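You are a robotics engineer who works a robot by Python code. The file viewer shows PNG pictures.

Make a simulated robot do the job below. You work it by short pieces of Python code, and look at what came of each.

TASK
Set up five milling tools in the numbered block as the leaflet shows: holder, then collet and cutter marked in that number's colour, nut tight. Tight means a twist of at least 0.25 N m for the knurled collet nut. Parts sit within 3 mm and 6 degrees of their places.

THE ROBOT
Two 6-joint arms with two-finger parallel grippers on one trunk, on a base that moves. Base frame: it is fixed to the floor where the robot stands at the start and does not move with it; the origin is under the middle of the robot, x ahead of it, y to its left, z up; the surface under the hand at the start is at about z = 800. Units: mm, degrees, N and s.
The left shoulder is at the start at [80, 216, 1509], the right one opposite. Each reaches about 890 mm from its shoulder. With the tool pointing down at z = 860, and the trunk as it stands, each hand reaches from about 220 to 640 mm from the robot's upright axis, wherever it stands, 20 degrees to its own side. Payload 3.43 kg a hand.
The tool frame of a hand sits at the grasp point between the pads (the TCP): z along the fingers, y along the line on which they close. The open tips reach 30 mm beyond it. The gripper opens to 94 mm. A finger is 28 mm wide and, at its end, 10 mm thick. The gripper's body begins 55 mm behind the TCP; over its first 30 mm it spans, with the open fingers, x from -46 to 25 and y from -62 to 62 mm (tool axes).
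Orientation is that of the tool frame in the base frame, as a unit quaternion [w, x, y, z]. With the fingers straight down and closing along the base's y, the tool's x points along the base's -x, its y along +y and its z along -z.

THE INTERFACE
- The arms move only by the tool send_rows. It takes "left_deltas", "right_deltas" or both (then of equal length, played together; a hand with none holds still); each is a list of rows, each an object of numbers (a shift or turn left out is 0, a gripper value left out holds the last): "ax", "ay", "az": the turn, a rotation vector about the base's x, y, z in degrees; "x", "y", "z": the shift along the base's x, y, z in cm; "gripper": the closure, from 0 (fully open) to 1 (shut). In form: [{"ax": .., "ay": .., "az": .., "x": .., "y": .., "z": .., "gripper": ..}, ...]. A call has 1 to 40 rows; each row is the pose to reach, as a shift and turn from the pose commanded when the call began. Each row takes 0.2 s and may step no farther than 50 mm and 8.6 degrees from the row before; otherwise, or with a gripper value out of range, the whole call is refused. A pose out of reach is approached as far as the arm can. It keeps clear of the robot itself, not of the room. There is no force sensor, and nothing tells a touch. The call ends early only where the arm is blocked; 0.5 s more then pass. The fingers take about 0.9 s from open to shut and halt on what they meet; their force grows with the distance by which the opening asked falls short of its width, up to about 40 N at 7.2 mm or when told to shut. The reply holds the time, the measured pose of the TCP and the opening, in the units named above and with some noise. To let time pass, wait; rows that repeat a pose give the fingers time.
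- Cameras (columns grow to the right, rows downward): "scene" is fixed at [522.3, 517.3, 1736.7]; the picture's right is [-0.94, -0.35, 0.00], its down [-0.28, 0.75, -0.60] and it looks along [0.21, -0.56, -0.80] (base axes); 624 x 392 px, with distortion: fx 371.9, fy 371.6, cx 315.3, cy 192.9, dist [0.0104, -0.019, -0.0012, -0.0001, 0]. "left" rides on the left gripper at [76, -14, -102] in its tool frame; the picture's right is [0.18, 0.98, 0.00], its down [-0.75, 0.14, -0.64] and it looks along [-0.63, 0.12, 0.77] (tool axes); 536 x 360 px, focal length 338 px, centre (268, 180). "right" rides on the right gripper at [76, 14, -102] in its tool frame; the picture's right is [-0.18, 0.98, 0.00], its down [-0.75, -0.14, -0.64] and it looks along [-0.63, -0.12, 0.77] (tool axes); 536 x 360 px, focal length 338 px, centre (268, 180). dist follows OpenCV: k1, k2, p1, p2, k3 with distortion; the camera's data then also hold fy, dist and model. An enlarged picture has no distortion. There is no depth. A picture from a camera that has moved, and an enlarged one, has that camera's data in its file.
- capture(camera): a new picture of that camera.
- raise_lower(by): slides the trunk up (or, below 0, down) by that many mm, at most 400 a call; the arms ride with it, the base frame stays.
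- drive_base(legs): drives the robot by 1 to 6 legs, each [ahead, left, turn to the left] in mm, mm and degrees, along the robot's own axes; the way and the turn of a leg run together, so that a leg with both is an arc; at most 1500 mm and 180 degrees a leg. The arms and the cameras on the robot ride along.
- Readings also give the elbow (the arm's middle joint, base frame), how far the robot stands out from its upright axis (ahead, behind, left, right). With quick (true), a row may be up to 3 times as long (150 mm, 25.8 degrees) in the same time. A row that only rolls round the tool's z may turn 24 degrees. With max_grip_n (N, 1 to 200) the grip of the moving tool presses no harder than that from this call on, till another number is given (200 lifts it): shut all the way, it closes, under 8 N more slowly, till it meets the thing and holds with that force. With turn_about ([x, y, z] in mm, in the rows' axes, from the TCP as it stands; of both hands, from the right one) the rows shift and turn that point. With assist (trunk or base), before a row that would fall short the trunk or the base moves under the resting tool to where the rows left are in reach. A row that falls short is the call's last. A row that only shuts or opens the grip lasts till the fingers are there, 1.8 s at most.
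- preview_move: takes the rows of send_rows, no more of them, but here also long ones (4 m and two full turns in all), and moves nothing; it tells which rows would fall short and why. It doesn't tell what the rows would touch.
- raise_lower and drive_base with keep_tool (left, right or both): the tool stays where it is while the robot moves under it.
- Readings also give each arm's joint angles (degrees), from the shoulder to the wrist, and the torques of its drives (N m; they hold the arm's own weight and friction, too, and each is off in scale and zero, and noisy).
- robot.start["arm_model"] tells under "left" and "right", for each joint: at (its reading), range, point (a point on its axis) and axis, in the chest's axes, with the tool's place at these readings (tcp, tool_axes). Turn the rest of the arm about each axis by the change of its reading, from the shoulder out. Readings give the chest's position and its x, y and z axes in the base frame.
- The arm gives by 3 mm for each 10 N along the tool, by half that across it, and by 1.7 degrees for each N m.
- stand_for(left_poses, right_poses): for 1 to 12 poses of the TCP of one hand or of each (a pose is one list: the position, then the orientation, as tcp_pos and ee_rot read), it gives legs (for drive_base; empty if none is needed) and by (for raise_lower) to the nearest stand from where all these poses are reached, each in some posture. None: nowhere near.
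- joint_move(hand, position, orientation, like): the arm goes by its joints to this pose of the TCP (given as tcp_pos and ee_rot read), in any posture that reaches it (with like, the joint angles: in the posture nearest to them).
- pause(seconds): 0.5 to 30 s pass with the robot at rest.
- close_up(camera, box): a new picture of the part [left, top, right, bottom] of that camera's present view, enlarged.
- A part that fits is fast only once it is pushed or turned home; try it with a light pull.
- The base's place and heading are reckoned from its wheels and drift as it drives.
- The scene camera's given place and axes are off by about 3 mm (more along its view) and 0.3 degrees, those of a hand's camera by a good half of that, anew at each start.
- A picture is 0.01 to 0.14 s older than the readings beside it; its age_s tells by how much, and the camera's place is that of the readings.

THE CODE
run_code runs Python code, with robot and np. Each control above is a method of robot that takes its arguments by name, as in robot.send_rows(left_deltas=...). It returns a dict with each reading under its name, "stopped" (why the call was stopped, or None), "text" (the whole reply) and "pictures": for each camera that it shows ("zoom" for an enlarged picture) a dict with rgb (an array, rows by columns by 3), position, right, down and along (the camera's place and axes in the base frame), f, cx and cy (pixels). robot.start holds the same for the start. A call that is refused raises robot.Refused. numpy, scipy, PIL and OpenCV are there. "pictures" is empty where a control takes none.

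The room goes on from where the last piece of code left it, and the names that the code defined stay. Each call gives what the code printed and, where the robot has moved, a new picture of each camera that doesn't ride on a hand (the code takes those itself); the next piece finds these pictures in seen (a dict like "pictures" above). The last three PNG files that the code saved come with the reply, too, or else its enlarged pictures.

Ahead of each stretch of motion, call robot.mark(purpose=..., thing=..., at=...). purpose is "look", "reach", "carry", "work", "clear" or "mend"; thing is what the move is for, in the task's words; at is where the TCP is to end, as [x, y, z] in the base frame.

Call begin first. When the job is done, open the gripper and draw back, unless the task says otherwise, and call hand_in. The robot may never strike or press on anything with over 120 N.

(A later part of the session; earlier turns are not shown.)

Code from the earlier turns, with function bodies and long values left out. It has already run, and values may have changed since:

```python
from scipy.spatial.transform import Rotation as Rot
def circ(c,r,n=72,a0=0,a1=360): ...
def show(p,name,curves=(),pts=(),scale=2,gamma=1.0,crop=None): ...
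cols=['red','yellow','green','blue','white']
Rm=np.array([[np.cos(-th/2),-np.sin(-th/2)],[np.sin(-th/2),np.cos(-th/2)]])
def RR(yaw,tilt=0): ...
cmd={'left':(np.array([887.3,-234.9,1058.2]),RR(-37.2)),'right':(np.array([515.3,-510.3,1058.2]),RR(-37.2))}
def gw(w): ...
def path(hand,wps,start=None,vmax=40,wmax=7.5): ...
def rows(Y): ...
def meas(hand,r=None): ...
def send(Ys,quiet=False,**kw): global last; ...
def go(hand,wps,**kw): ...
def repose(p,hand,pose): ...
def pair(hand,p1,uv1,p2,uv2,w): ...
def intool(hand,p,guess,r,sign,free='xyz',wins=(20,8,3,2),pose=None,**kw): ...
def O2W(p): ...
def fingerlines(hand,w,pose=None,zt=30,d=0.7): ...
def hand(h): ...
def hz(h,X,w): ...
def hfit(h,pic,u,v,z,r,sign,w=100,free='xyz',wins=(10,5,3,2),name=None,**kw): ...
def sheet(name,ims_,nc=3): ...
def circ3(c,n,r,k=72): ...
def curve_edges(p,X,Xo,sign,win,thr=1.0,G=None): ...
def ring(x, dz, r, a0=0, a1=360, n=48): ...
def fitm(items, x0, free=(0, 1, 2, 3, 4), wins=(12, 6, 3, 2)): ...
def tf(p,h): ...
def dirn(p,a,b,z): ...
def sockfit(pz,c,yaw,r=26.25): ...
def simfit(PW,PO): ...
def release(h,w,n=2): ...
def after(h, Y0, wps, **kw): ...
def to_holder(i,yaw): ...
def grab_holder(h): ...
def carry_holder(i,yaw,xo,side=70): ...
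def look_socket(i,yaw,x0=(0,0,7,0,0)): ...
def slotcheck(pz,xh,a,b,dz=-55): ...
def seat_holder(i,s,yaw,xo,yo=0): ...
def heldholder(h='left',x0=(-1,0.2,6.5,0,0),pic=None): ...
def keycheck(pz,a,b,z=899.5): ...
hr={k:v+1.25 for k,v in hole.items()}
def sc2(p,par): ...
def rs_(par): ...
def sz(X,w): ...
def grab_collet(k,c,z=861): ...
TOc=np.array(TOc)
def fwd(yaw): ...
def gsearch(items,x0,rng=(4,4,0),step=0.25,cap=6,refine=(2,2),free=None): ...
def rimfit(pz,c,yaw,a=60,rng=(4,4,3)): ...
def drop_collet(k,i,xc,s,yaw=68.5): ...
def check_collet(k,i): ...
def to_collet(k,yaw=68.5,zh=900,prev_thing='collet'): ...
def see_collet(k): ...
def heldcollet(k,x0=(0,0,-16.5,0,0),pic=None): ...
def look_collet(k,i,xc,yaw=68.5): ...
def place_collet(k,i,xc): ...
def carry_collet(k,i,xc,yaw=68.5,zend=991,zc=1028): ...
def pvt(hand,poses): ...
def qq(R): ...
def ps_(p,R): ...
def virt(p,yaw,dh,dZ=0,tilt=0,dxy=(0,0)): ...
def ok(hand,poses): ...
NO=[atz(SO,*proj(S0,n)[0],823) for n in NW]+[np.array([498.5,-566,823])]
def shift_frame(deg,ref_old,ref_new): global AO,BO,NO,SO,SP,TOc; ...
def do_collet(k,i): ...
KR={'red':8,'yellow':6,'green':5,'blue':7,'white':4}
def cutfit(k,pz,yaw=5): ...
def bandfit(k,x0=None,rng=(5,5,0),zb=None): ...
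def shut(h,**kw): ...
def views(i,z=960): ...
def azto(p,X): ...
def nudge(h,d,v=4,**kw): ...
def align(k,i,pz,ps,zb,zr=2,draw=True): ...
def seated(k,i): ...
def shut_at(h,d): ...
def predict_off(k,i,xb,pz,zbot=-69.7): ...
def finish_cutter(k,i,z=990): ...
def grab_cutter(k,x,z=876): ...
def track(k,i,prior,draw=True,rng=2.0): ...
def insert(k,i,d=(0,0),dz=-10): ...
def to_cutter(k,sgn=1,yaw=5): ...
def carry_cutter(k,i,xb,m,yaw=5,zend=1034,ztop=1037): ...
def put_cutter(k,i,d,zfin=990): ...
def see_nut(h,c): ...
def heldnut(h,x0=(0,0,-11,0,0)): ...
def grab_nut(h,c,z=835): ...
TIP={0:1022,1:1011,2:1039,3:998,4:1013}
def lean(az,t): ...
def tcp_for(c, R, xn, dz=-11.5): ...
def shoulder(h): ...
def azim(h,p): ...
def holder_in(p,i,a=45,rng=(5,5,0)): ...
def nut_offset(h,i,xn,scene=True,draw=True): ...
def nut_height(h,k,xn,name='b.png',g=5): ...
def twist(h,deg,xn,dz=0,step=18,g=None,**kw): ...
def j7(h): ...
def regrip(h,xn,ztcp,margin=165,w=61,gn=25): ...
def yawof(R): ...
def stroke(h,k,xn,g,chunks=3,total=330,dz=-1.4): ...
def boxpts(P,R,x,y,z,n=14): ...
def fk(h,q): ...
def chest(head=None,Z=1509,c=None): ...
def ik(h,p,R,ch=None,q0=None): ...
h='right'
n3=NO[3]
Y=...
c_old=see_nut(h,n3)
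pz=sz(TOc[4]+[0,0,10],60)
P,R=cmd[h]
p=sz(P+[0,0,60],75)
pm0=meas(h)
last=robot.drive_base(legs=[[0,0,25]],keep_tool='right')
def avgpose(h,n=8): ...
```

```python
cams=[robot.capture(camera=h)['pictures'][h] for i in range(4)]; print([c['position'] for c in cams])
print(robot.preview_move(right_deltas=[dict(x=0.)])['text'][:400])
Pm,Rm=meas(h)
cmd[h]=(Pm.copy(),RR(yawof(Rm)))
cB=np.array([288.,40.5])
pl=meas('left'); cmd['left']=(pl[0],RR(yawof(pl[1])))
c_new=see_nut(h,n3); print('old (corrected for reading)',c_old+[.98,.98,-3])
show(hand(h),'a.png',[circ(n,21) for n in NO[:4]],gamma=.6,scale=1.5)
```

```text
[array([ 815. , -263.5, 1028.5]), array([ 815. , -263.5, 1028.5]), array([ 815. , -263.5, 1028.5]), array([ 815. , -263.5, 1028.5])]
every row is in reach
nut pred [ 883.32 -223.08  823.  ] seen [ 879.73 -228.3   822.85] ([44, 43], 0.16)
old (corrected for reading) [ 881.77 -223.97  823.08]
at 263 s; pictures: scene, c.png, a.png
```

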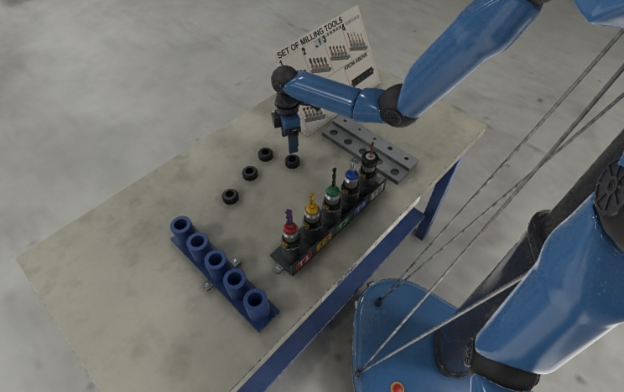

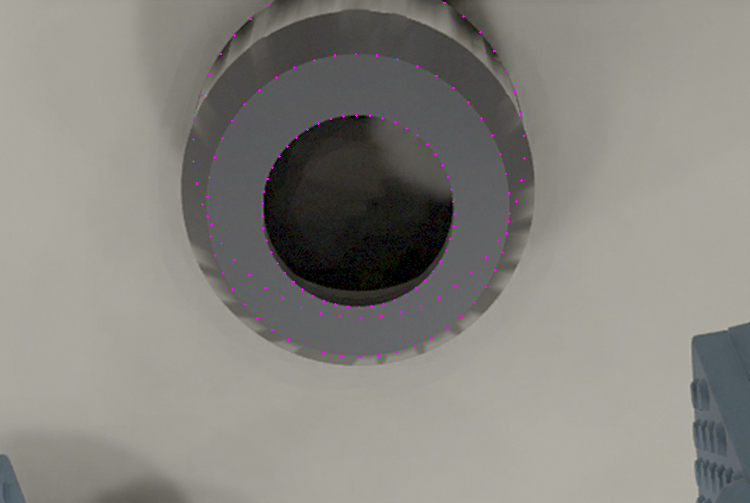

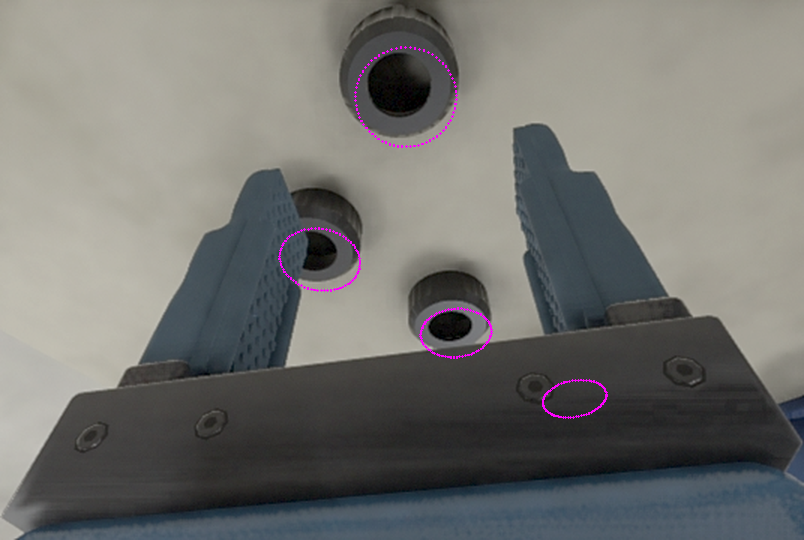

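```python
shift_frame(-0.42,cB,cB); print(NO[3],TOc)
c=c_new.copy(); robot.mark(purpose='reach',thing='collet nut for T4',at=[float(c[0]),float(c[1]),836])
Y=path(h,[dict(p=[c[0],c[1],862],R=RR(72),v=18),dict(p=[c[0],c[1],836.5],R=RR(78),v=10,g=gw(62))]); Y=np.vstack([Y,Y[-1],Y[-1]]); Y[-1,6]=1
send({h:Y},max_grip_n=25)
xn,ql,q=heldnut(h,(0,0,-12)); print('in hand',xn,ql); show(q,'b.png',[ring(xn,0,13.4),ring(xn,0,21.05),ring(xn,-23,25)],gamma=.5)
```

```text
[ 881.37 -227.44  823.  ] [[ 748.7    89.14  945.  ]
 [ 716.83   15.42  945.  ]
 [ 685.7   -58.1   945.  ]
 [ 654.86 -130.82  945.  ]
 [ 623.37 -203.92  945.  ]]
right 9 rows t 265.8 cmd [ 879.73 -228.3   836.5 ] err [0.77 0.6  0.4 ] [ 0.41  0.04 -0.02] w 48.6 
   q [24.9, 25.6, 0.0, 41.8, 0.3, -67.6, -88.2] tq [0.18, 17.27, 0.26, 5.06, -0.1, -0.16, 0.11] Z 1508.6
in hand [  0.67  -0.23 -13.46  -0.09   0.2 ] ([48, 45, 48], 0.19)
at 266 s; pictures: scene, b.png
```

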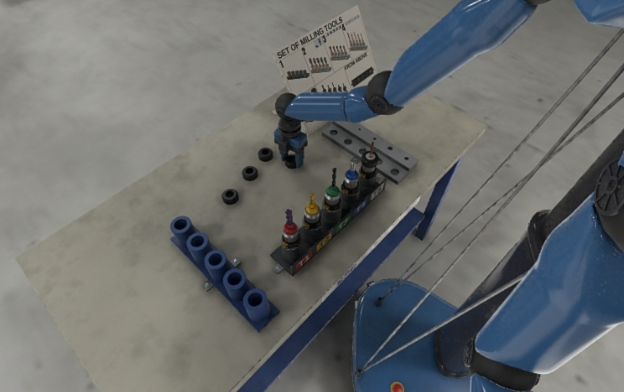

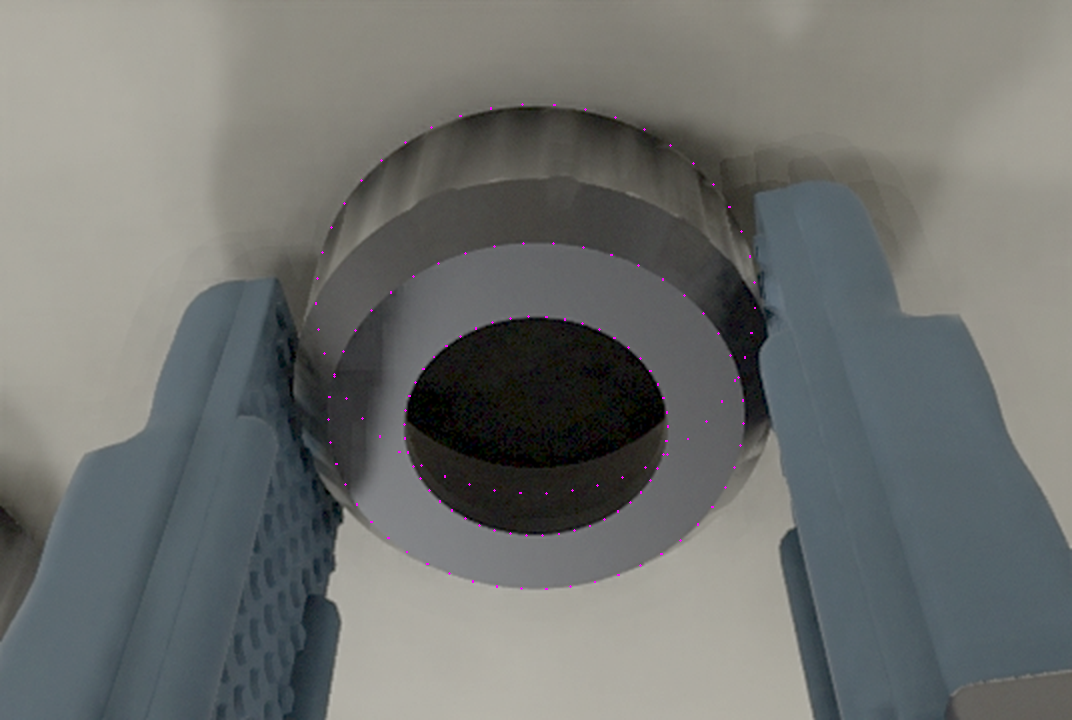

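```python
t=TOc[3]; az=azim(h,t); yw=az+164; P=cmd[h][0]
Rh=lean(az,4)@RR(yw); ph=tcp_for([t[0],t[1],1019],Rh,xn); print(az,ph)
wps=[dict(p=P+[-4,2,35],R=RR(88),v=25),dict(p=[790,-188,990],R=RR(122)),dict(p=[715,-157,1043],R=lean(az,3)@RR(150)),dict(p=ph,R=Rh,v=25)]
Y=path(h,wps); print(len(Y),robot.preview_move(right_deltas=rows(Y))['text'][:200]); print(np.round(Y[:,:3]+P,0))
robot.mark(purpose='carry',thing='collet nut for T4',at=[float(t[0]),float(t[1]),976])
send({h:Y})
off=nut_offset(h,3,xn); print(off)
```

```text
4.066254036176568 [ 653.73 -131.31 1043.94]
11 every row is in reach
[[ 877. -227.  865.]
 [ 867. -222.  895.]
 [ 847. -213.  927.]
 [ 822. -202.  957.]
 [ 797. -191.  983.]
 [ 776. -182. 1004.]
 [ 754. -173. 1024.]
 [ 732. -164. 1039.]
 [ 708. -154. 1043.]
 [ 682. -143. 1044.]
 [ 654. -131. 1044.]]
right 11 rows t 269.3 cmd [ 653.73 -131.31 1043.94] err [-1.13  0.81 -1.84] [-0.07  0.51  0.1 ] w 48.6 
   q [10.7, -19.2, 0.0, 132.8, 0.0, -109.9, -164.1] tq [1.16, 3.54, 0.35, 6.07, -0.03, 0.05, 0.07] Z 1508.6
 hand: holder [ 656.23 -131.47  945.  ] ([47, 48, 20], 0.47) nut top - holder top [-2.18  0.6  85.47]
 scene: holder [ 1.12 -0.4 ] ([26, 35, 35], 0.78) nut [-2.39  2.25 85.47] ([9, 8, 4, 19], 0.76) both [-2.54  0.77 84.15] miss 0.47
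[-2.54  0.77 84.15]
at 269 s; pictures: scene, a.png
```

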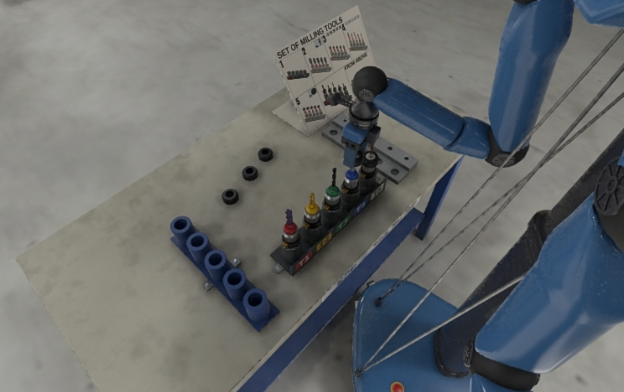

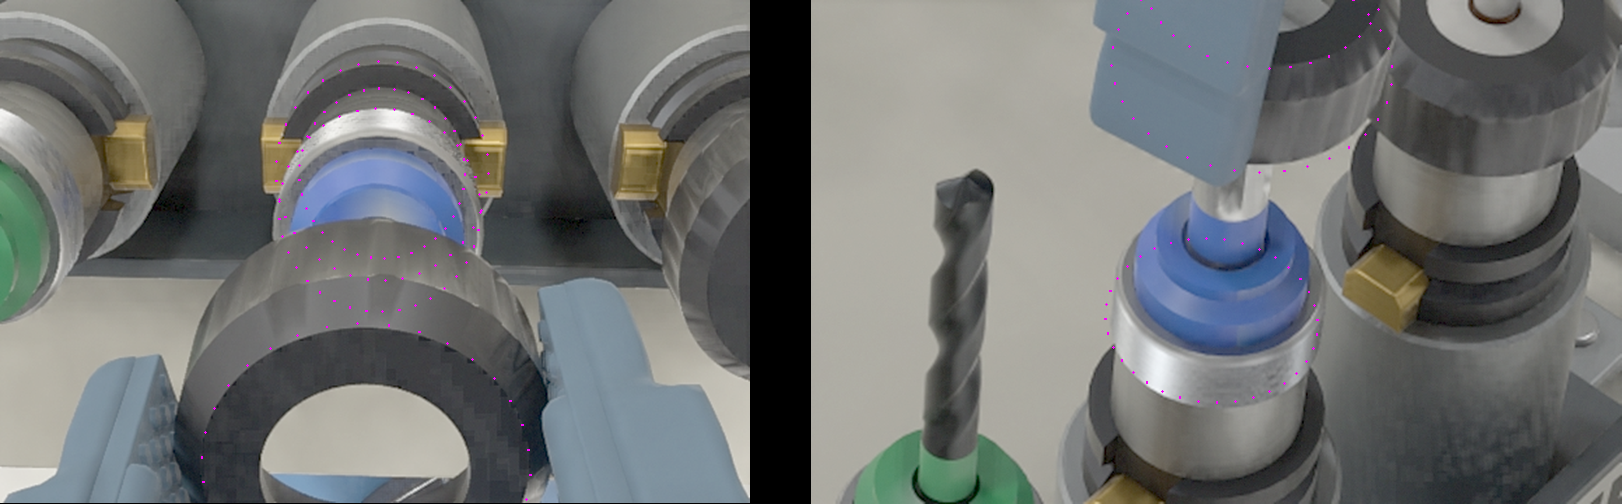

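```python
c=np.array([656.3,-131.5]); Rv=RR(yw)
wps=[dict(p=tcp_for([*c,990],Rv,xn),R=Rv,v=14),dict(p=tcp_for([*c,961],Rv,xn),v=12)]
go(h,wps)
off=nut_offset(h,3,xn); print(off)
```

```text
right 4 rows t 270.6 cmd [ 656.91 -131.87  985.96] err [-2.01 -1.03 -0.56] [-0.08  0.35  0.11] w 48.6 
   q [11.2, -18.6, 0.0, 121.7, 0.0, -103.5, -164.5] tq [0.4, 3.64, 0.27, 6.32, -0.13, -0.14, 0.15] Z 1508.6
 hand: holder [ 656.6  -130.36  945.  ] ([42, 48, 0], 0.19) nut top - holder top [-0.3  -1.14 27.5 ]
 scene: holder [ 0.34 -0.35] ([24, 47, 31], 0.44) nut [-0.15 -0.38 27.5 ] ([21, 21, 9, 17], 0.76) both [-0.47 -1.07 27.11] miss 0.49
[-0.47 -1.07 27.11]
at 271 s; pictures: scene, a.png
```

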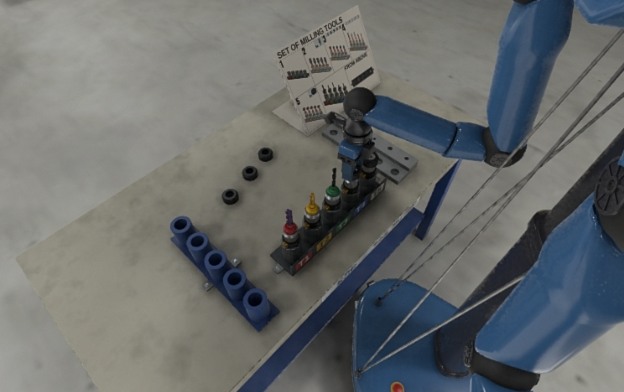

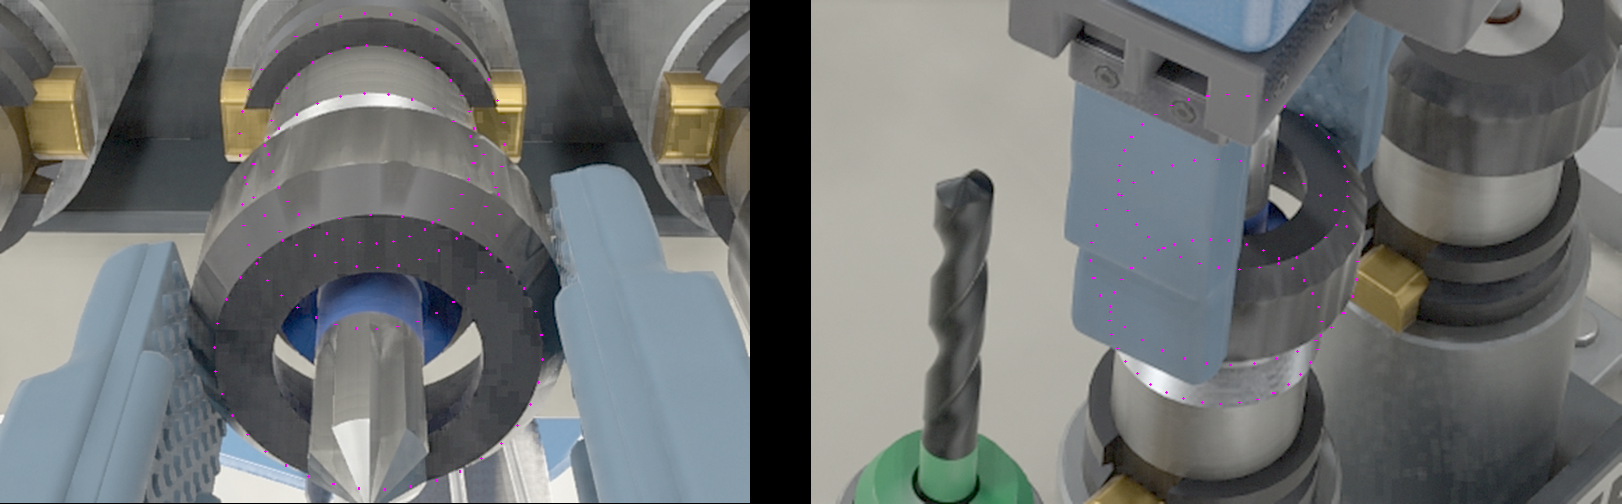

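```python
P=cmd[h][0]
go(h,[dict(p=P+[0.4,1.1,-3],v=4),dict(p=P+[0.4,1.1,-12.3],v=4)])
hg,x=nut_height(h,3,xn,'a.png',g=7.3)
```

```text
right 3 rows t 271.6 cmd [ 657.31 -130.77  973.66] err [-1.21 -0.53  1.74] [0.02 0.23 0.11] w 48.2 
   q [10.8, -18.4, 0.0, 120.0, 0.0, -101.9, -164.2] tq [0.29, 3.63, 0.24, 3.63, 0.18, 0.65, 0.12] Z 1508.4
Traceback (most recent call last):
  File "code129", line 3, in <module>
    hg,x=nut_height(h,3,xn,'a.png',g=7.3)
         ~~~~~~~~~~^^^^^^^^^^^^^^^^^^^^^^
  File "code105", line 5, in nut_height
    b,q3=gsearch([(q2,0,KR[k]+.1,120,240,0),(q2,12,KR[k]+.1,120,240,0),(q2,-0.9,hr[k],110,250,0)],[x[0],x[1],x[2]-g+.9,0,0],rng=(0,1,9),free=[1,2])
                        ~~^^^
KeyError: 3
at 272 s; pictures: scene, 668_zoom.png, 669_zoom.png
```

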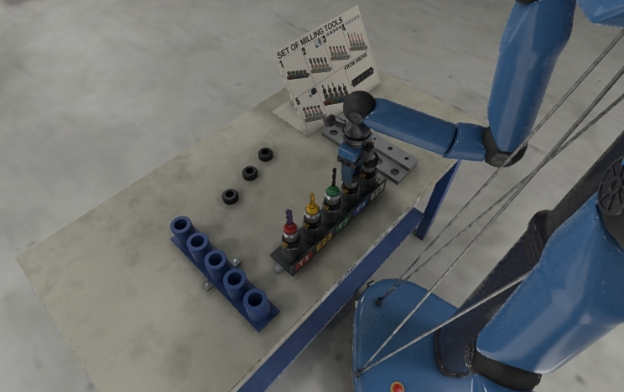

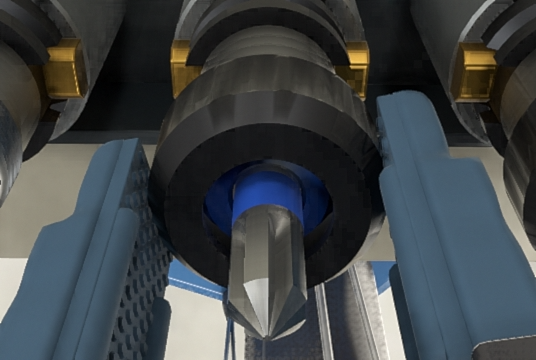

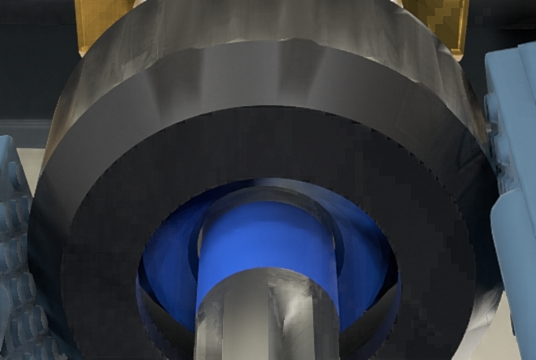

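```python
print(KR,hr,cols)
hg,x=nut_height(h,'blue',xn,'a.png',g=7.3)
```

```text
{'red': 8, 'yellow': 6, 'green': 5, 'blue': 7, 'white': 4} {'white': 5.25, 'yellow': 7.25, 'blue': 8.25, 'red': 9.25, 'green': 6.25} ['red', 'yellow', 'green', 'blue', 'white']
 nut [  0.96  -0.25 -13.5 ] [-0.06  0.36] nut top above collet 7.26 side -0.1 ([46, 47, 40], 0.52)
at 272 s; pictures: a.png
```

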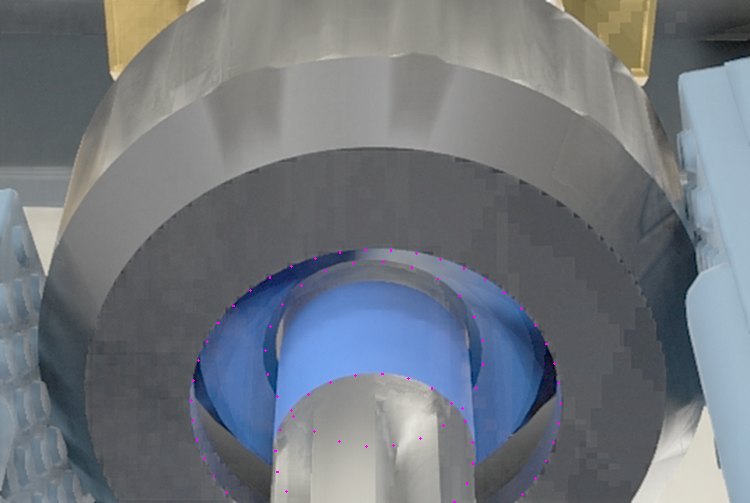

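```python
robot.mark(purpose='work',thing='collet nut on T4',at=[657,-131,972])
xn=x.copy()
hg,x=stroke(h,'blue',xn,6,chunks=1,total=330,dz=-1.0)
```

```text
right 15 rows t 274.9 cmd [ 657.28 -130.27  972.66] err [-1.28 -0.53  2.74] [-0.01  0.81  0.35] w 48.3 
   q [11.0, -18.0, 0.0, 119.5, 0.1, -102.3, 165.5] tq [0.49, 5.68, 0.44, 4.36, -0.15, 1.03, 0.14] Z 1508.8
 nut [  1.16  -0.32 -13.08] [0.24 0.59] nut top above collet 6.02 side 0.03 ([47, 13, 45], 0.46)
at 275 s; pictures: scene, a.png
```

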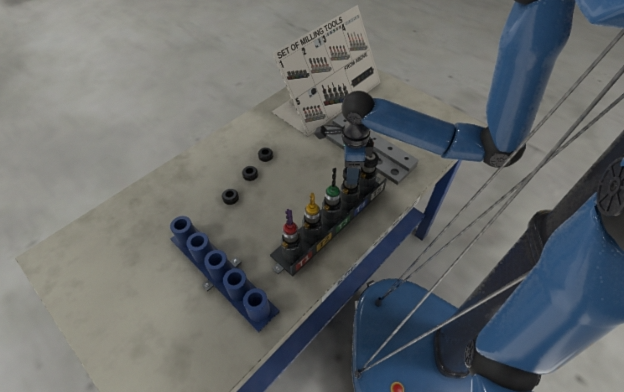

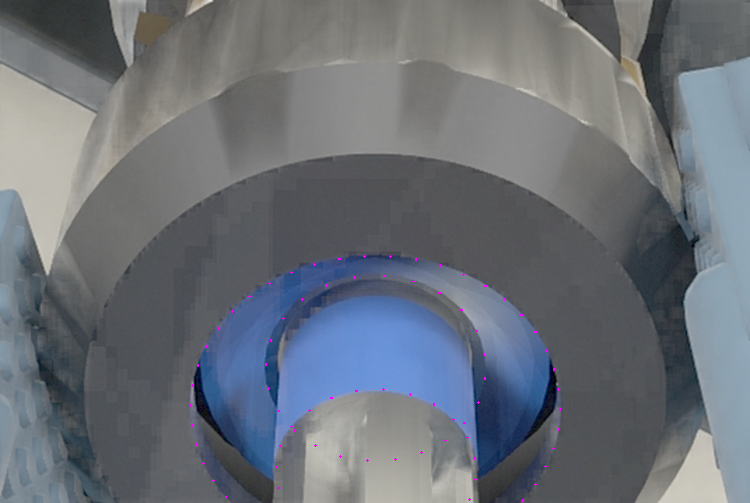

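```python
hg0=hg
for k,zt in enumerate((972,970.6,969.2)):
    regrip(h,(x[0],0),zt)
    x,ql,q=heldnut(h,(0,0,-10.5)); print(' regrip nut in hand',x,ql)
    if abs(x[0])>2.5 or last['stopped']: break
    hg,x=stroke(h,'blue',x,hg-1.4,chunks=1,total=330,dz=-1.8)
    if last['stopped'] or last['right_joint torques'][6]>0.35: break
```

```text
right 18 rows t 280.5 cmd [ 656.18 -130.63  972.  ] err [ 0.52  0.03 -1.8 ] [-0.09  0.24  0.18] w 48.4 
   q [11.1, -18.6, 0.0, 119.2, 0.1, -101.0, -165.0] tq [0.58, 5.1, 0.46, 6.16, -0.1, -0.04, 0.09] Z 1509.1
 regrip nut in hand [ 1.7  -0.29 -9.01 -0.08  0.61] ([37, 38, 47], 0.18)
right 15 rows t 283.9 cmd [ 656.13 -129.75  970.2 ] err [-0.33 -0.35 -0.9 ] [-0.09  0.57 -0.04] w 48.4 
   q [10.7, -18.4, 0.0, 118.8, 0.0, -100.9, 165.5] tq [0.33, 5.37, 0.19, 6.42, -0.04, 0.34, 0.18] Z 1509.3
 nut [ 1.66 -0.29 -8.93] [0.04 0.56] nut top above collet 4.6 side 0.04 ([48, 10, 48], 0.43)
right 18 rows t 289.1 cmd [ 654.55 -130.28  970.6 ] err [ 1.85 -0.72 -0.9 ] [-0.07  0.47  0.03] w 48.4 
   q [10.7, -18.6, 0.0, 119.3, -0.1, -101.0, -165.0] tq [-0.22, 3.8, 0.43, 6.28, 0.69, -0.2, 0.09] Z 1508.4
 regrip nut in hand [ 1.12 -0.27 -9.94 -0.11  0.72] ([39, 38, 47], 0.16)
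right 15 rows t 292.7 cmd [ 654.51 -129.7   968.8 ] err [ 1.39 -0.8   0.2 ] [-0.4   0.28  0.05] w 47.9 
   q [10.4, -18.6, 0.0, 119.0, -0.3, -100.7, 165.3] tq [-0.95, 3.5, 0.3, 5.3, 0.62, -0.17, 0.17] Z 1508.4
 nut [ 0.99 -0.23 -9.77] [0.07 0.88] nut top above collet 3.15 side 0.05 ([48, 16, 45], 0.41)
right 18 rows t 298.4 cmd [ 653.57 -130.03  969.2 ] err [ 2.13 -1.67  0.5 ] [-0.19  0.48  0.19] w 48.3 
   q [10.8, -18.7, 0.0, 119.1, -0.1, -100.8, -165.5] tq [0.4, 3.61, 0.31, 4.04, 0.13, 0.13, 0.16] Z 1508.3
 regrip nut in hand [  0.55  -0.26 -10.53  -0.12   0.53] ([38, 35, 47], 0.18)
right 15 rows t 301.8 cmd [ 653.55 -129.75  967.4 ] err [ 0.75 -1.75 -0.4 ] [-0.3   0.41  0.22] w 48.3 
   q [10.5, -18.7, 0.0, 118.8, -0.3, -100.6, 164.7] tq [-0.33, 2.68, 0.18, 3.92, 0.67, -0.12, 0.13] Z 1508.2
 nut [  0.4   -0.24 -10.33] [-0.05  0.74] nut top above collet 1.74 side 0.08 ([48, 20, 48], 0.18)
at 302 s; pictures: scene, a.png
```

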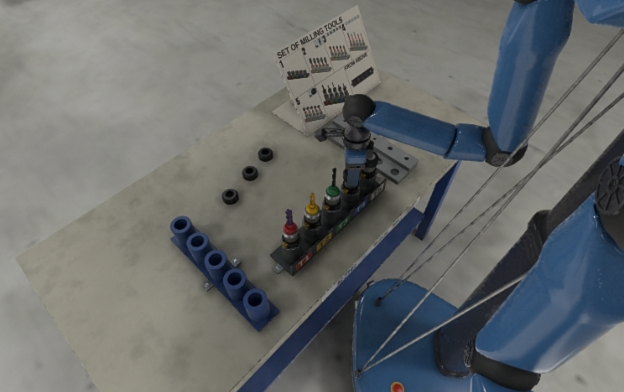

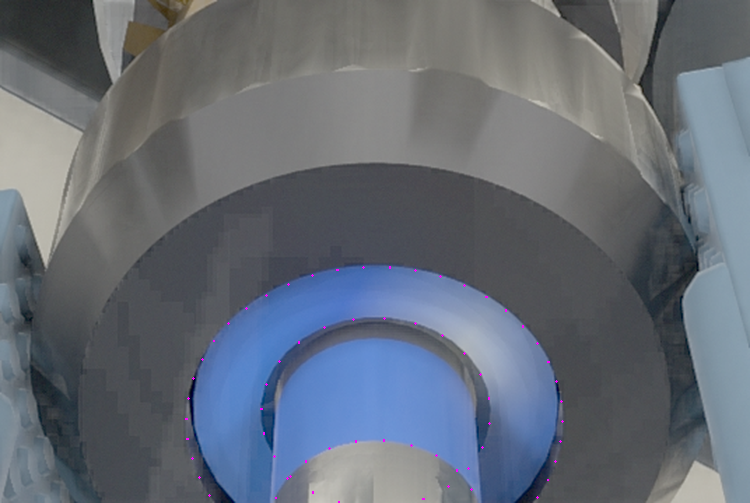

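```python
def tighten(h,x,free,goal=0.6,stepdeg=14,maxj=168):
    t0=0.12
    if free>0: twist(h,-free,(x[0],0),dz=-free/240,step=22.1)
    while last[h+'_joint torques'][6]-t0<goal and not last['stopped'] and j7(h)+stepdeg<maxj:
        twist(h,-stepdeg,(x[0],0),dz=-stepdeg/240,step=7.1,quiet=True); print('  J7',j7(h),'tq',last[h+'_joint torques'][6],'lag',round(Rot.from_matrix(meas(h)[1]@cmd[h][1].T).as_rotvec(degrees=True)[2],2))
regrip(h,(x[0],0),968,gn=200)
x,ql,q=heldnut(h,(0,0,-10.5)); print(x)
tighten(h,x,215)
hg,x=nut_height(h,'blue',x,'a.png',g=.6)
```

```text
right 18 rows t 307.5 cmd [ 653.18 -129.88  968.  ] err [ 0.62 -1.02 -1.4 ] [0.03 0.34 0.15] w 48.1 
   q [10.8, -19.0, 0.0, 118.8, 0.1, -100.1, -165.2] tq [0.67, 4.98, -0.01, 6.45, 0.01, -0.11, 0.12] Z 1508.2
[-0.14 -0.3  -9.24 -0.07  0.41]
right 10 rows t 309.9 cmd [ 653.41 -130.    967.1 ] err [ 0.99 -1.   -1.5 ] [-0.5  -0.29  2.14] w 48.1 
   q [10.4, -19.2, 0.0, 118.9, -0.4, -99.5, 48.2] tq [0.56, 3.59, -0.13, 6.48, 0.53, -0.47, 1.16] Z 1508.0
 nut [-0.03 -0.36 -8.73] [0.17 0.79] nut top above collet 0.1 side 0.07 ([44, 41, 30], 0.37)
at 310 s; pictures: scene, a.png
```

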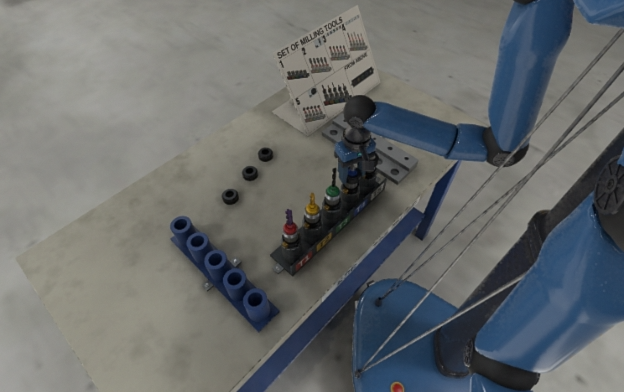

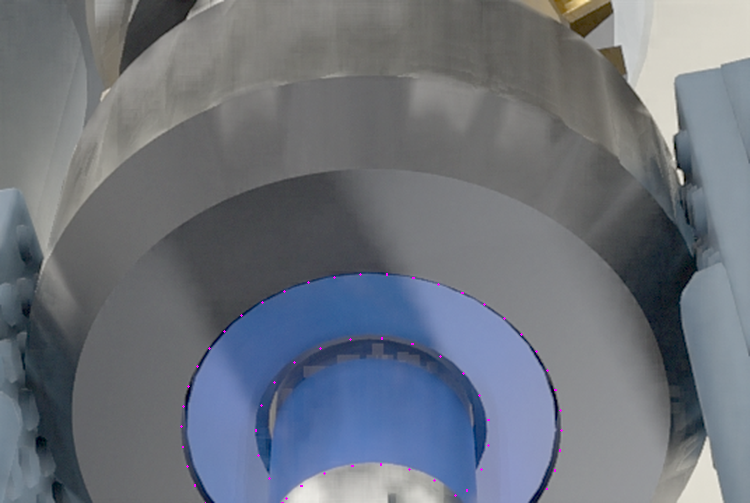

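```python
Pq=np.array([884.3,-222.1,927.]); Rq=RR(40.1)
print(p['rgb'].shape)
ims=[]
for zb,yb in ((-55,20),(-61,18)):
    ims.append(show(p,None,[boxpts(Pq,Rq,(-46,-25),(-yb,yb),(-100,zb),n=20),boxpts(Pq,Rq,(-24,24),(-48,48),(-72,-55),n=20)],scale=3,gamma=.55,crop=(140,80,440,350)))
sheet('a.png',ims,2)
```

```text
(388, 624, 3)
at 310 s; pictures: a.png
```

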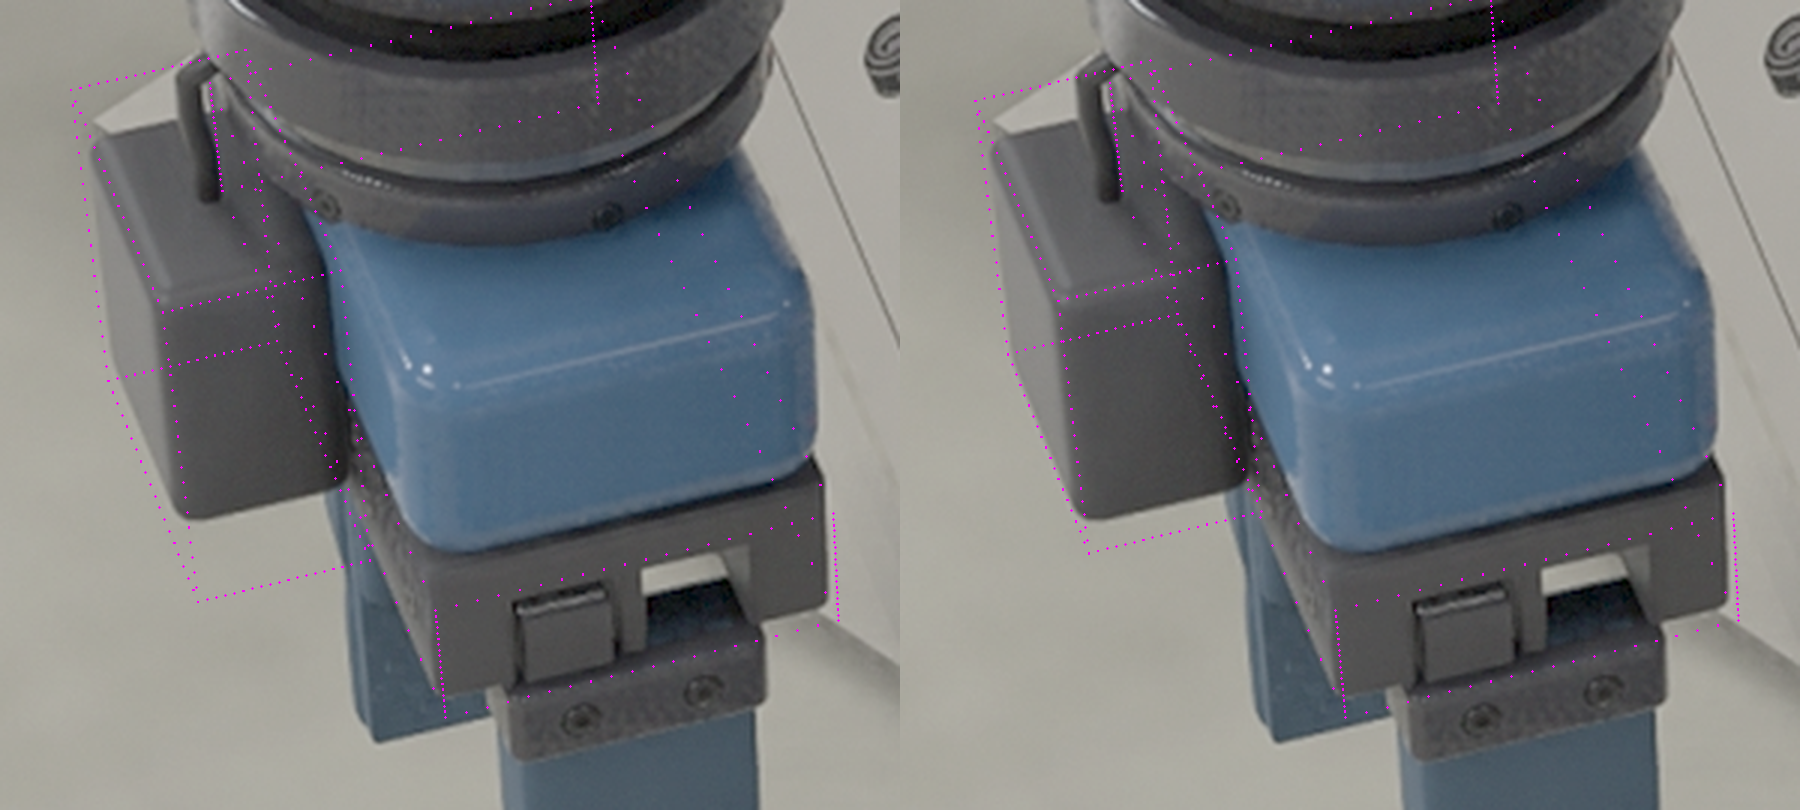

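```python
TH=22
def tpose(X,psi,xc=8,zc=19.8,th=TH):
    R=RR(psi,-th); return np.array(X,float)-R@np.array([xc,0,zc]),R
t=TOc[2]; q0=None
for psi in range(350,195,-10):
    Pp,Rp=tpose([*t[:2],952.3],psi); q,e,pts=ik(h,Pp,Rp,q0=q0 if q0 is not None else [0,0,0,100,0,-115,30]); q0=q
    print(psi,q.round(1),round(e,2),'elbow',pts[3].round(0))
# clearances by a point model
def cloud(w):
    g=lambda x,y,z,s=2.: np.stack(np.meshgrid(*[np.linspace(a,b,max(2,int(abs(b-a)/s)+1)) for a,b in (x,y,z)]),-1).reshape(-1,3)
    L=[g((-25,25),(-49,49),(-75,-55)),g((-46,-25),(-20,20),(-80,-61)),g((58,94),(-4,32),(-115,-80),4)]
    for s in (1,-1): L+=[g((-14,14),(s*w/2,s*(w/2+10)),(10,30)),g((-15,15),(s*w/2,s*(w/2+15)),(-47,10),3),g((-18,18),(s*w/2,s*(w/2+16)),(-55,-47))]
    return L
def clear(Pp,Rp,w,own=2):
    L=cloud(w); out={}
    for i in range(5):
        def d(C,r,z0,z1):
            X=Pp+C@Rp.T; dr=np.linalg.norm(X[:,:2]-TOc[i][:2],axis=1)-r; dz=X[:,2]-z1
            return np.where((dr>0)&(dz>0),np.hypot(dr,dz),np.maximum(dr,dz)).min()
        A=np.vstack(L)
        out[i+1]=round(min(d(A,KR[cols[i]],955,TIP[i]),99 if i==own else d(A,25,930,964)),1)
    return out
for psi in range(350,195,-15): print(psi,clear(*tpose([*t[:2],952.3],psi),61))
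```

```text
350 [   3.2    1.2    0.    97.5    9.1 -118.9   24.6] 0.0 elbow [ 463. -138. 1146.]
340 [   5.5    0.1    0.    98.7   11.9 -117.7   33.1] 0.0 elbow [ 457. -141. 1146.]
330 [   7.6   -1.3    0.   100.2   14.6 -116.    41.6] 0.0 elbow [ 448. -144. 1145.]
320 [   9.7   -2.9    0.   102.    16.9 -114.    50.1] 0.0 elbow [ 438. -146. 1144.]
310 [  11.5   -4.8    0.   104.    18.8 -111.6   58.4] 0.0 elbow [ 426. -147. 1144.]
300 [  13.    -6.9    0.   106.1   20.4 -108.8   66.8] 0.0 elbow [ 412. -148. 1144.]
290 [  14.2   -9.3    0.   108.3   21.5 -105.6   75.3] 0.0 elbow [ 398. -148. 1144.]
280 [  15.   -11.7    0.   110.5   22.1 -102.    83.9] 0.0 elbow [ 382. -147. 1146.]
270 [ 15.3 -14.2   0.  112.7  22.2 -98.   92.7] 0.0 elbow [ 366. -147. 1148.]
260 [ 15.  -16.8   0.  114.8  21.7 -93.7 102. ] 0.0 elbow [ 350. -147. 1150.]
250 [ 14.  -19.3   0.  116.6  20.5 -89.3 112. ] 0.0 elbow [ 335. -149. 1154.]
240 [ 12.2 -21.6   0.  118.3  18.4 -84.7 122.8] 0.0 elbow [ 321. -152. 1157.]
230 [  9.5 -23.6   0.  119.7  15.5 -80.4 134.8] 0.0 elbow [ 309. -158. 1161.]
220 [  6.  -25.2   0.  120.7  11.5 -76.6 148. ] 0.0 elbow [ 300. -166. 1164.]
210 [  1.7 -26.3   0.  121.4   6.5 -74.  162.5] 0.0 elbow [ 295. -176. 1167.]
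200 [ -3.  -26.8   0.  121.6   0.8 -72.9 177.7] 0.0 elbow [ 295. -187. 1168.]
350 {1: np.float64(85.6), 2: np.float64(7.3), 3: np.float64(7.3), 4: np.float64(9.8), 5: np.float64(88.9)}
335 {1: np.float64(89.6), 2: np.float64(9.3), 3: np.float64(7.3), 4: np.float64(8.4), 5: np.float64(88.0)}
320 {1: np.float64(91.3), 2: np.float64(12.1), 3: np.float64(7.3), 4: np.float64(5.0), 5: np.float64(82.4)}
305 {1: np.float64(96.5), 2: np.float64(17.7), 3: np.float64(7.3), 4: np.float64(-0.1), 5: np.float64(77.8)}
290 {1: np.float64(102.7), 2: np.float64(26.0), 3: np.float64(7.3), 4: np.float64(4.3), 5: np.float64(73.1)}
275 {1: np.float64(111.4), 2: np.float64(36.1), 3: np.float64(7.3), 4: np.float64(12.0), 5: np.float64(70.5)}
260 {1: np.float64(119.2), 2: np.float64(44.6), 3: np.float64(7.3), 4: np.float64(9.0), 5: np.float64(65.9)}
245 {1: np.float64(122.8), 2: np.float64(50.6), 3: np.float64(7.3), 4: np.float64(9.0), 5: np.float64(68.1)}
230 {1: np.float64(119.0), 2: np.float64(42.3), 3: np.float64(7.3), 4: np.float64(9.0), 5: np.float64(66.4)}
215 {1: np.float64(109.1), 2: np.float64(33.3), 3: np.float64(7.3), 4: np.float64(11.4), 5: np.float64(72.8)}
200 {1: np.float64(100.9), 2: np.float64(23.5), 3: np.float64(7.3), 4: np.float64(2.3), 5: np.float64(73.8)}
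at 310 s; pictures: none, as the robot has not moved
```

```python
P,R=cmd[h]; y0=yawof(R); n0=NO[0]; print(y0,n0)
Pk,Rk=tpose([*n0[:2],819],228,6.5,21.2)
print('pick',ik(h,Pk,Rk,chest(14.7,1508-95),q0=[0,40,0,40,10,-70,140])[:2],'hover',ik(h,Pk+[0,0,115],Rk,q0=[0,40,0,40,10,-70,140])[:2])
print('elbow at pick',ik(h,Pk,Rk,chest(14.7,1508-95),q0=[0,40,0,40,10,-70,140])[2][3])
Y=after(h,release(h,61),[dict(p=P+[0,0,38],R=RR(y0),v=16),dict(p=P+np.r_[60*fwd(-30),58],R=RR(y0-14,-3),v=30),dict(p=[850,-105,1005],R=RR(y0-50,-13)),dict(p=Pk+[0,0,115],R=Rk,g=gw(66))])
print(len(Y),robot.preview_move(right_deltas=rows(Y))['text'][:200])
for y in Y:
    Pp=P+y[:3]; Rp=Rot.from_rotvec(y[3:6],degrees=True).as_matrix()@R; print(Pp.round(0),{k:float(v) for k,v in clear(Pp,Rp,61,own=3).items()})
```

```text
-45.93374596382333 [1006.38  -26.36  823.  ]
pick (array([  8.83,  32.36,   0.  ,  45.91,  16.44, -62.61, 132.28]), np.float64(2.853829166637846e-13)) hover (array([  9.01,  30.98,   0.  ,  52.1 ,  15.8 , -67.21, 133.7 ]), np.float64(8.250718121215156e-13))
elbow at pick [ 643.87 -124.79 1126.98]
15 every row is in reach
[ 653. -130.  967.] {1: 166.2, 2: 85.9, 3: 6.1, 4: 23.0, 5: 7.4}
[ 653. -130.  986.] {1: 166.6, 2: 86.7, 3: 11.1, 4: 23.0, 5: 12.3}
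[ 653. -130. 1002.] {1: 168.6, 2: 90.4, 3: 13.7, 4: 23.0, 5: 14.7}
[ 666. -141. 1016.] {1: 177.3, 2: 99.7, 3: 29.8, 4: 21.1, 5: 23.4}
[ 694. -157. 1024.] {1: 184.6, 2: 117.1, 3: 56.9, 4: 24.0, 5: 35.2}
[ 723. -158. 1025.] {1: 174.5, 2: 124.8, 3: 73.4, 4: 32.3, 5: 53.8}
[ 753. -150. 1022.] {1: 166.7, 2: 126.8, 3: 72.1, 4: 48.5, 5: 79.2}
[ 783. -137. 1018.] {1: 164.7, 2: 121.3, 3: 67.3, 4: 74.5, 5: 108.9}
[ 813. -122. 1012.] {1: 161.8, 2: 109.5, 3: 76.2, 4: 99.0, 5: 139.4}
[ 844. -108. 1006.] {1: 158.2, 2: 109.4, 3: 98.5, 4: 99.0, 5: 172.3}
[874. -95. 999.] {1: 154.5, 2: 122.1, 3: 123.9, 4: 99.0, 5: 204.2}
[905. -81. 990.] {1: 159.2, 2: 140.9, 3: 149.1, 4: 99.0, 5: 231.0}
[936. -67. 978.] {1: 170.6, 2: 162.4, 3: 174.4, 4: 99.0, 5: 260.3}
[966. -52. 965.] {1: 188.8, 2: 180.2, 3: 196.4, 4: 99.0, 5: 286.6}
[997. -37. 951.] {1: 198.8, 2: 197.6, 3: 221.3, 4: 99.0, 5: 313.2}
at 310 s; pictures: scene
```

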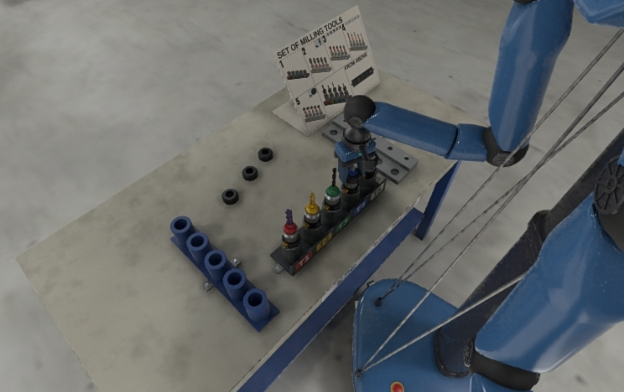

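```python
robot.mark(purpose='reach',thing='collet nut for T3',at=[float(v) for v in Pk])
send({h:Y})
c=see_nut(h,n0)
show(sz((TOc[3]+TOc[4])/2+[0,0,10],70),'a.png',gamma=.55,scale=1.6)
```

```text
right 15 rows t 314.3 cmd [997.04 -36.74 951.22] err [ 0.86 -2.36 -1.92] [-0.29  0.16  0.05] w 66.1 
   q [9.3, 31.4, 0.0, 51.1, 15.8, -66.9, 133.2] tq [0.51, 19.92, 0.2, 5.42, 0.26, 0.2, 0.05] Z 1508.4
nut pred [1006.38  -26.36  823.  ] seen [1004.36  -23.1   824.83] ([48, 41], 0.22)
at 314 s; pictures: scene, c.png, a.png
```

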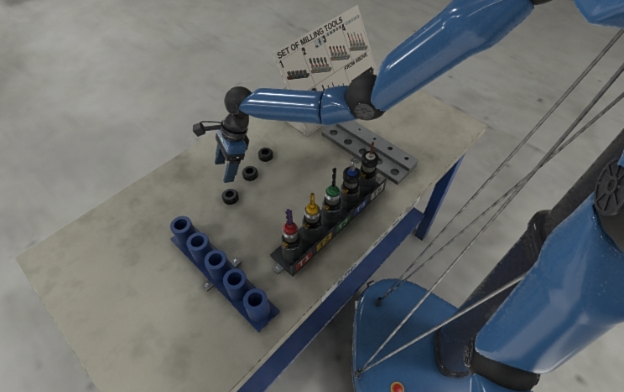

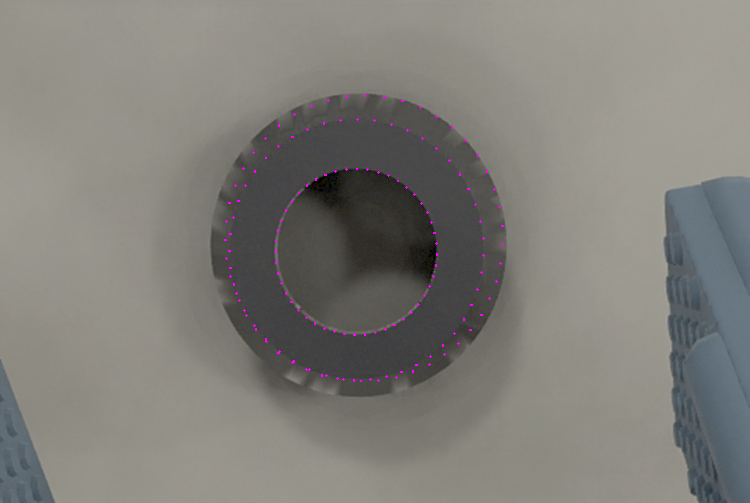

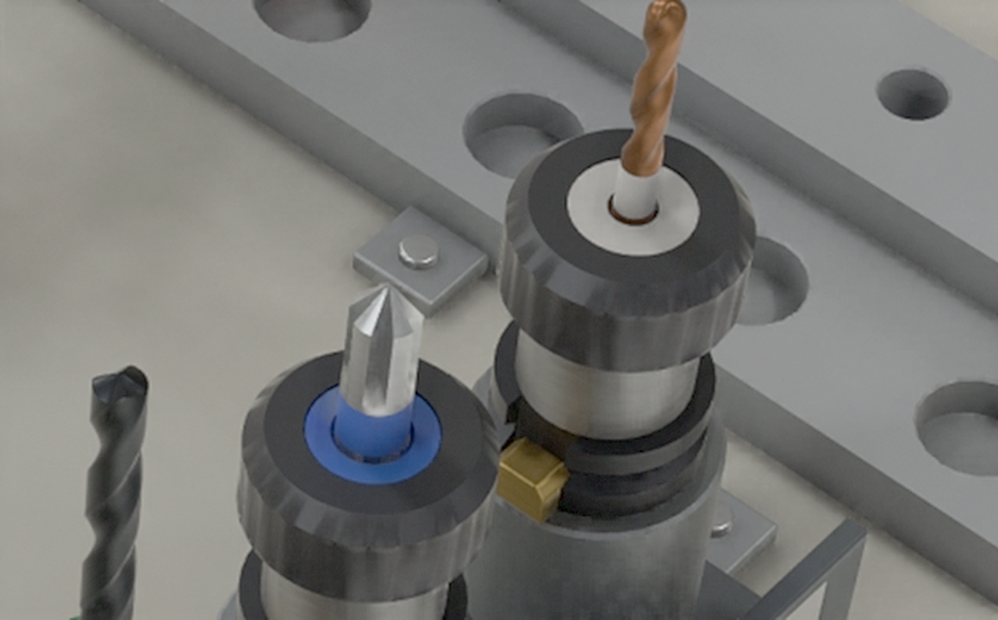

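```python
def trunk(by):
    global last
    z0=last['chest position'][2]; last=robot.raise_lower(by=by)
    for k in cmd: cmd[k]=(cmd[k][0]+[0,0,by],cmd[k][1])
    print('trunk',z0,'->',last['chest position'][2],'err',meas('right')[0]-cmd['right'][0],last['stopped'])
trunk(-95)
def see_nut2(h,c,w=250):
    pz=hz(h,c,w); x,ql=gsearch([(pz,0,13.4,0,360,0),(pz,0,21.05,0,360,0)],[*c,0,0],rng=(5,5,4),step=.35); print('nut pred',c,'seen',x[:3],ql)
    show(pz,'c.png',[ring(x,0,13.4),ring(x,0,21.05),ring(x,-4,25)],scale=1.6,gamma=.5); return x[:3]
c=see_nut2(h,c)
```

```text
trunk 1508.4 -> 1413.4 err [ 0.66 -2.36 -2.42] None
nut pred [1004.36  -23.1   824.83] seen [1004.12  -23.48  825.04] ([48, 43], 0.19)
at 316 s; pictures: scene, c.png
```

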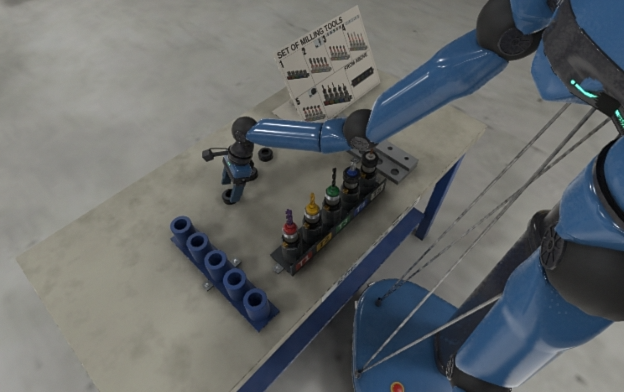

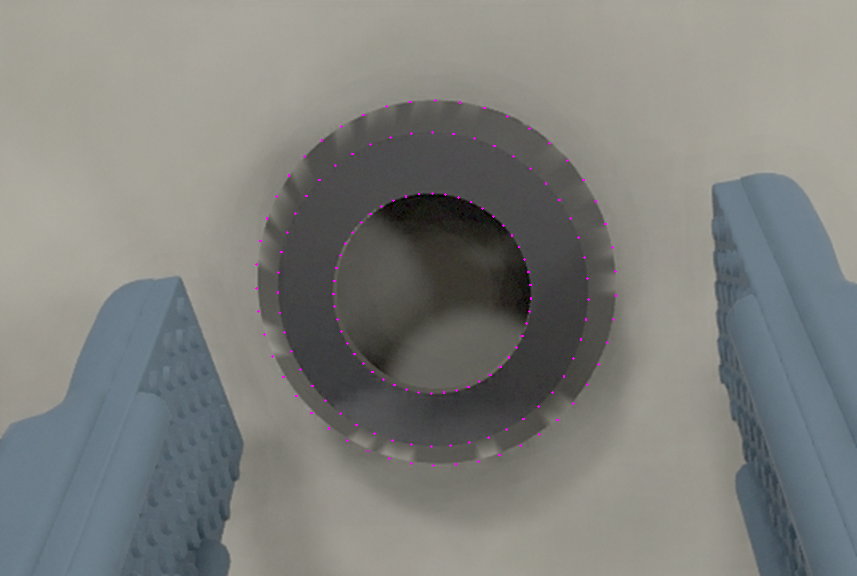

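```python
Pk,Rk=tpose([c[0],c[1],c[2]-4],228,7,21.2)
go(h,[dict(p=Pk,v=9,g=gw(60))])
c2=see_nut2(h,c); P,R=cmd[h]; print('knurl top in tool',R.T@(c2-[0,0,4]-P))
```

```text
right 2 rows t 317.0 cmd [994.46 -34.2  838.07] err [ 0.64 -2.7  -2.57] [-0.29  0.16  0.05] w 60.0 
   q [8.9, 32.0, 0.0, 46.6, 16.2, -63.1, 132.4] tq [0.59, 20.05, 0.51, 5.6, 0.3, 0.19, 0.08] Z 1413.3
nut pred [1004.12  -23.48  825.04] seen [1004.79  -24.01  825.58] ([48, 46], 0.25)
knurl top in tool [ 7.25  0.86 20.72]
at 317 s; pictures: scene, c.png
```

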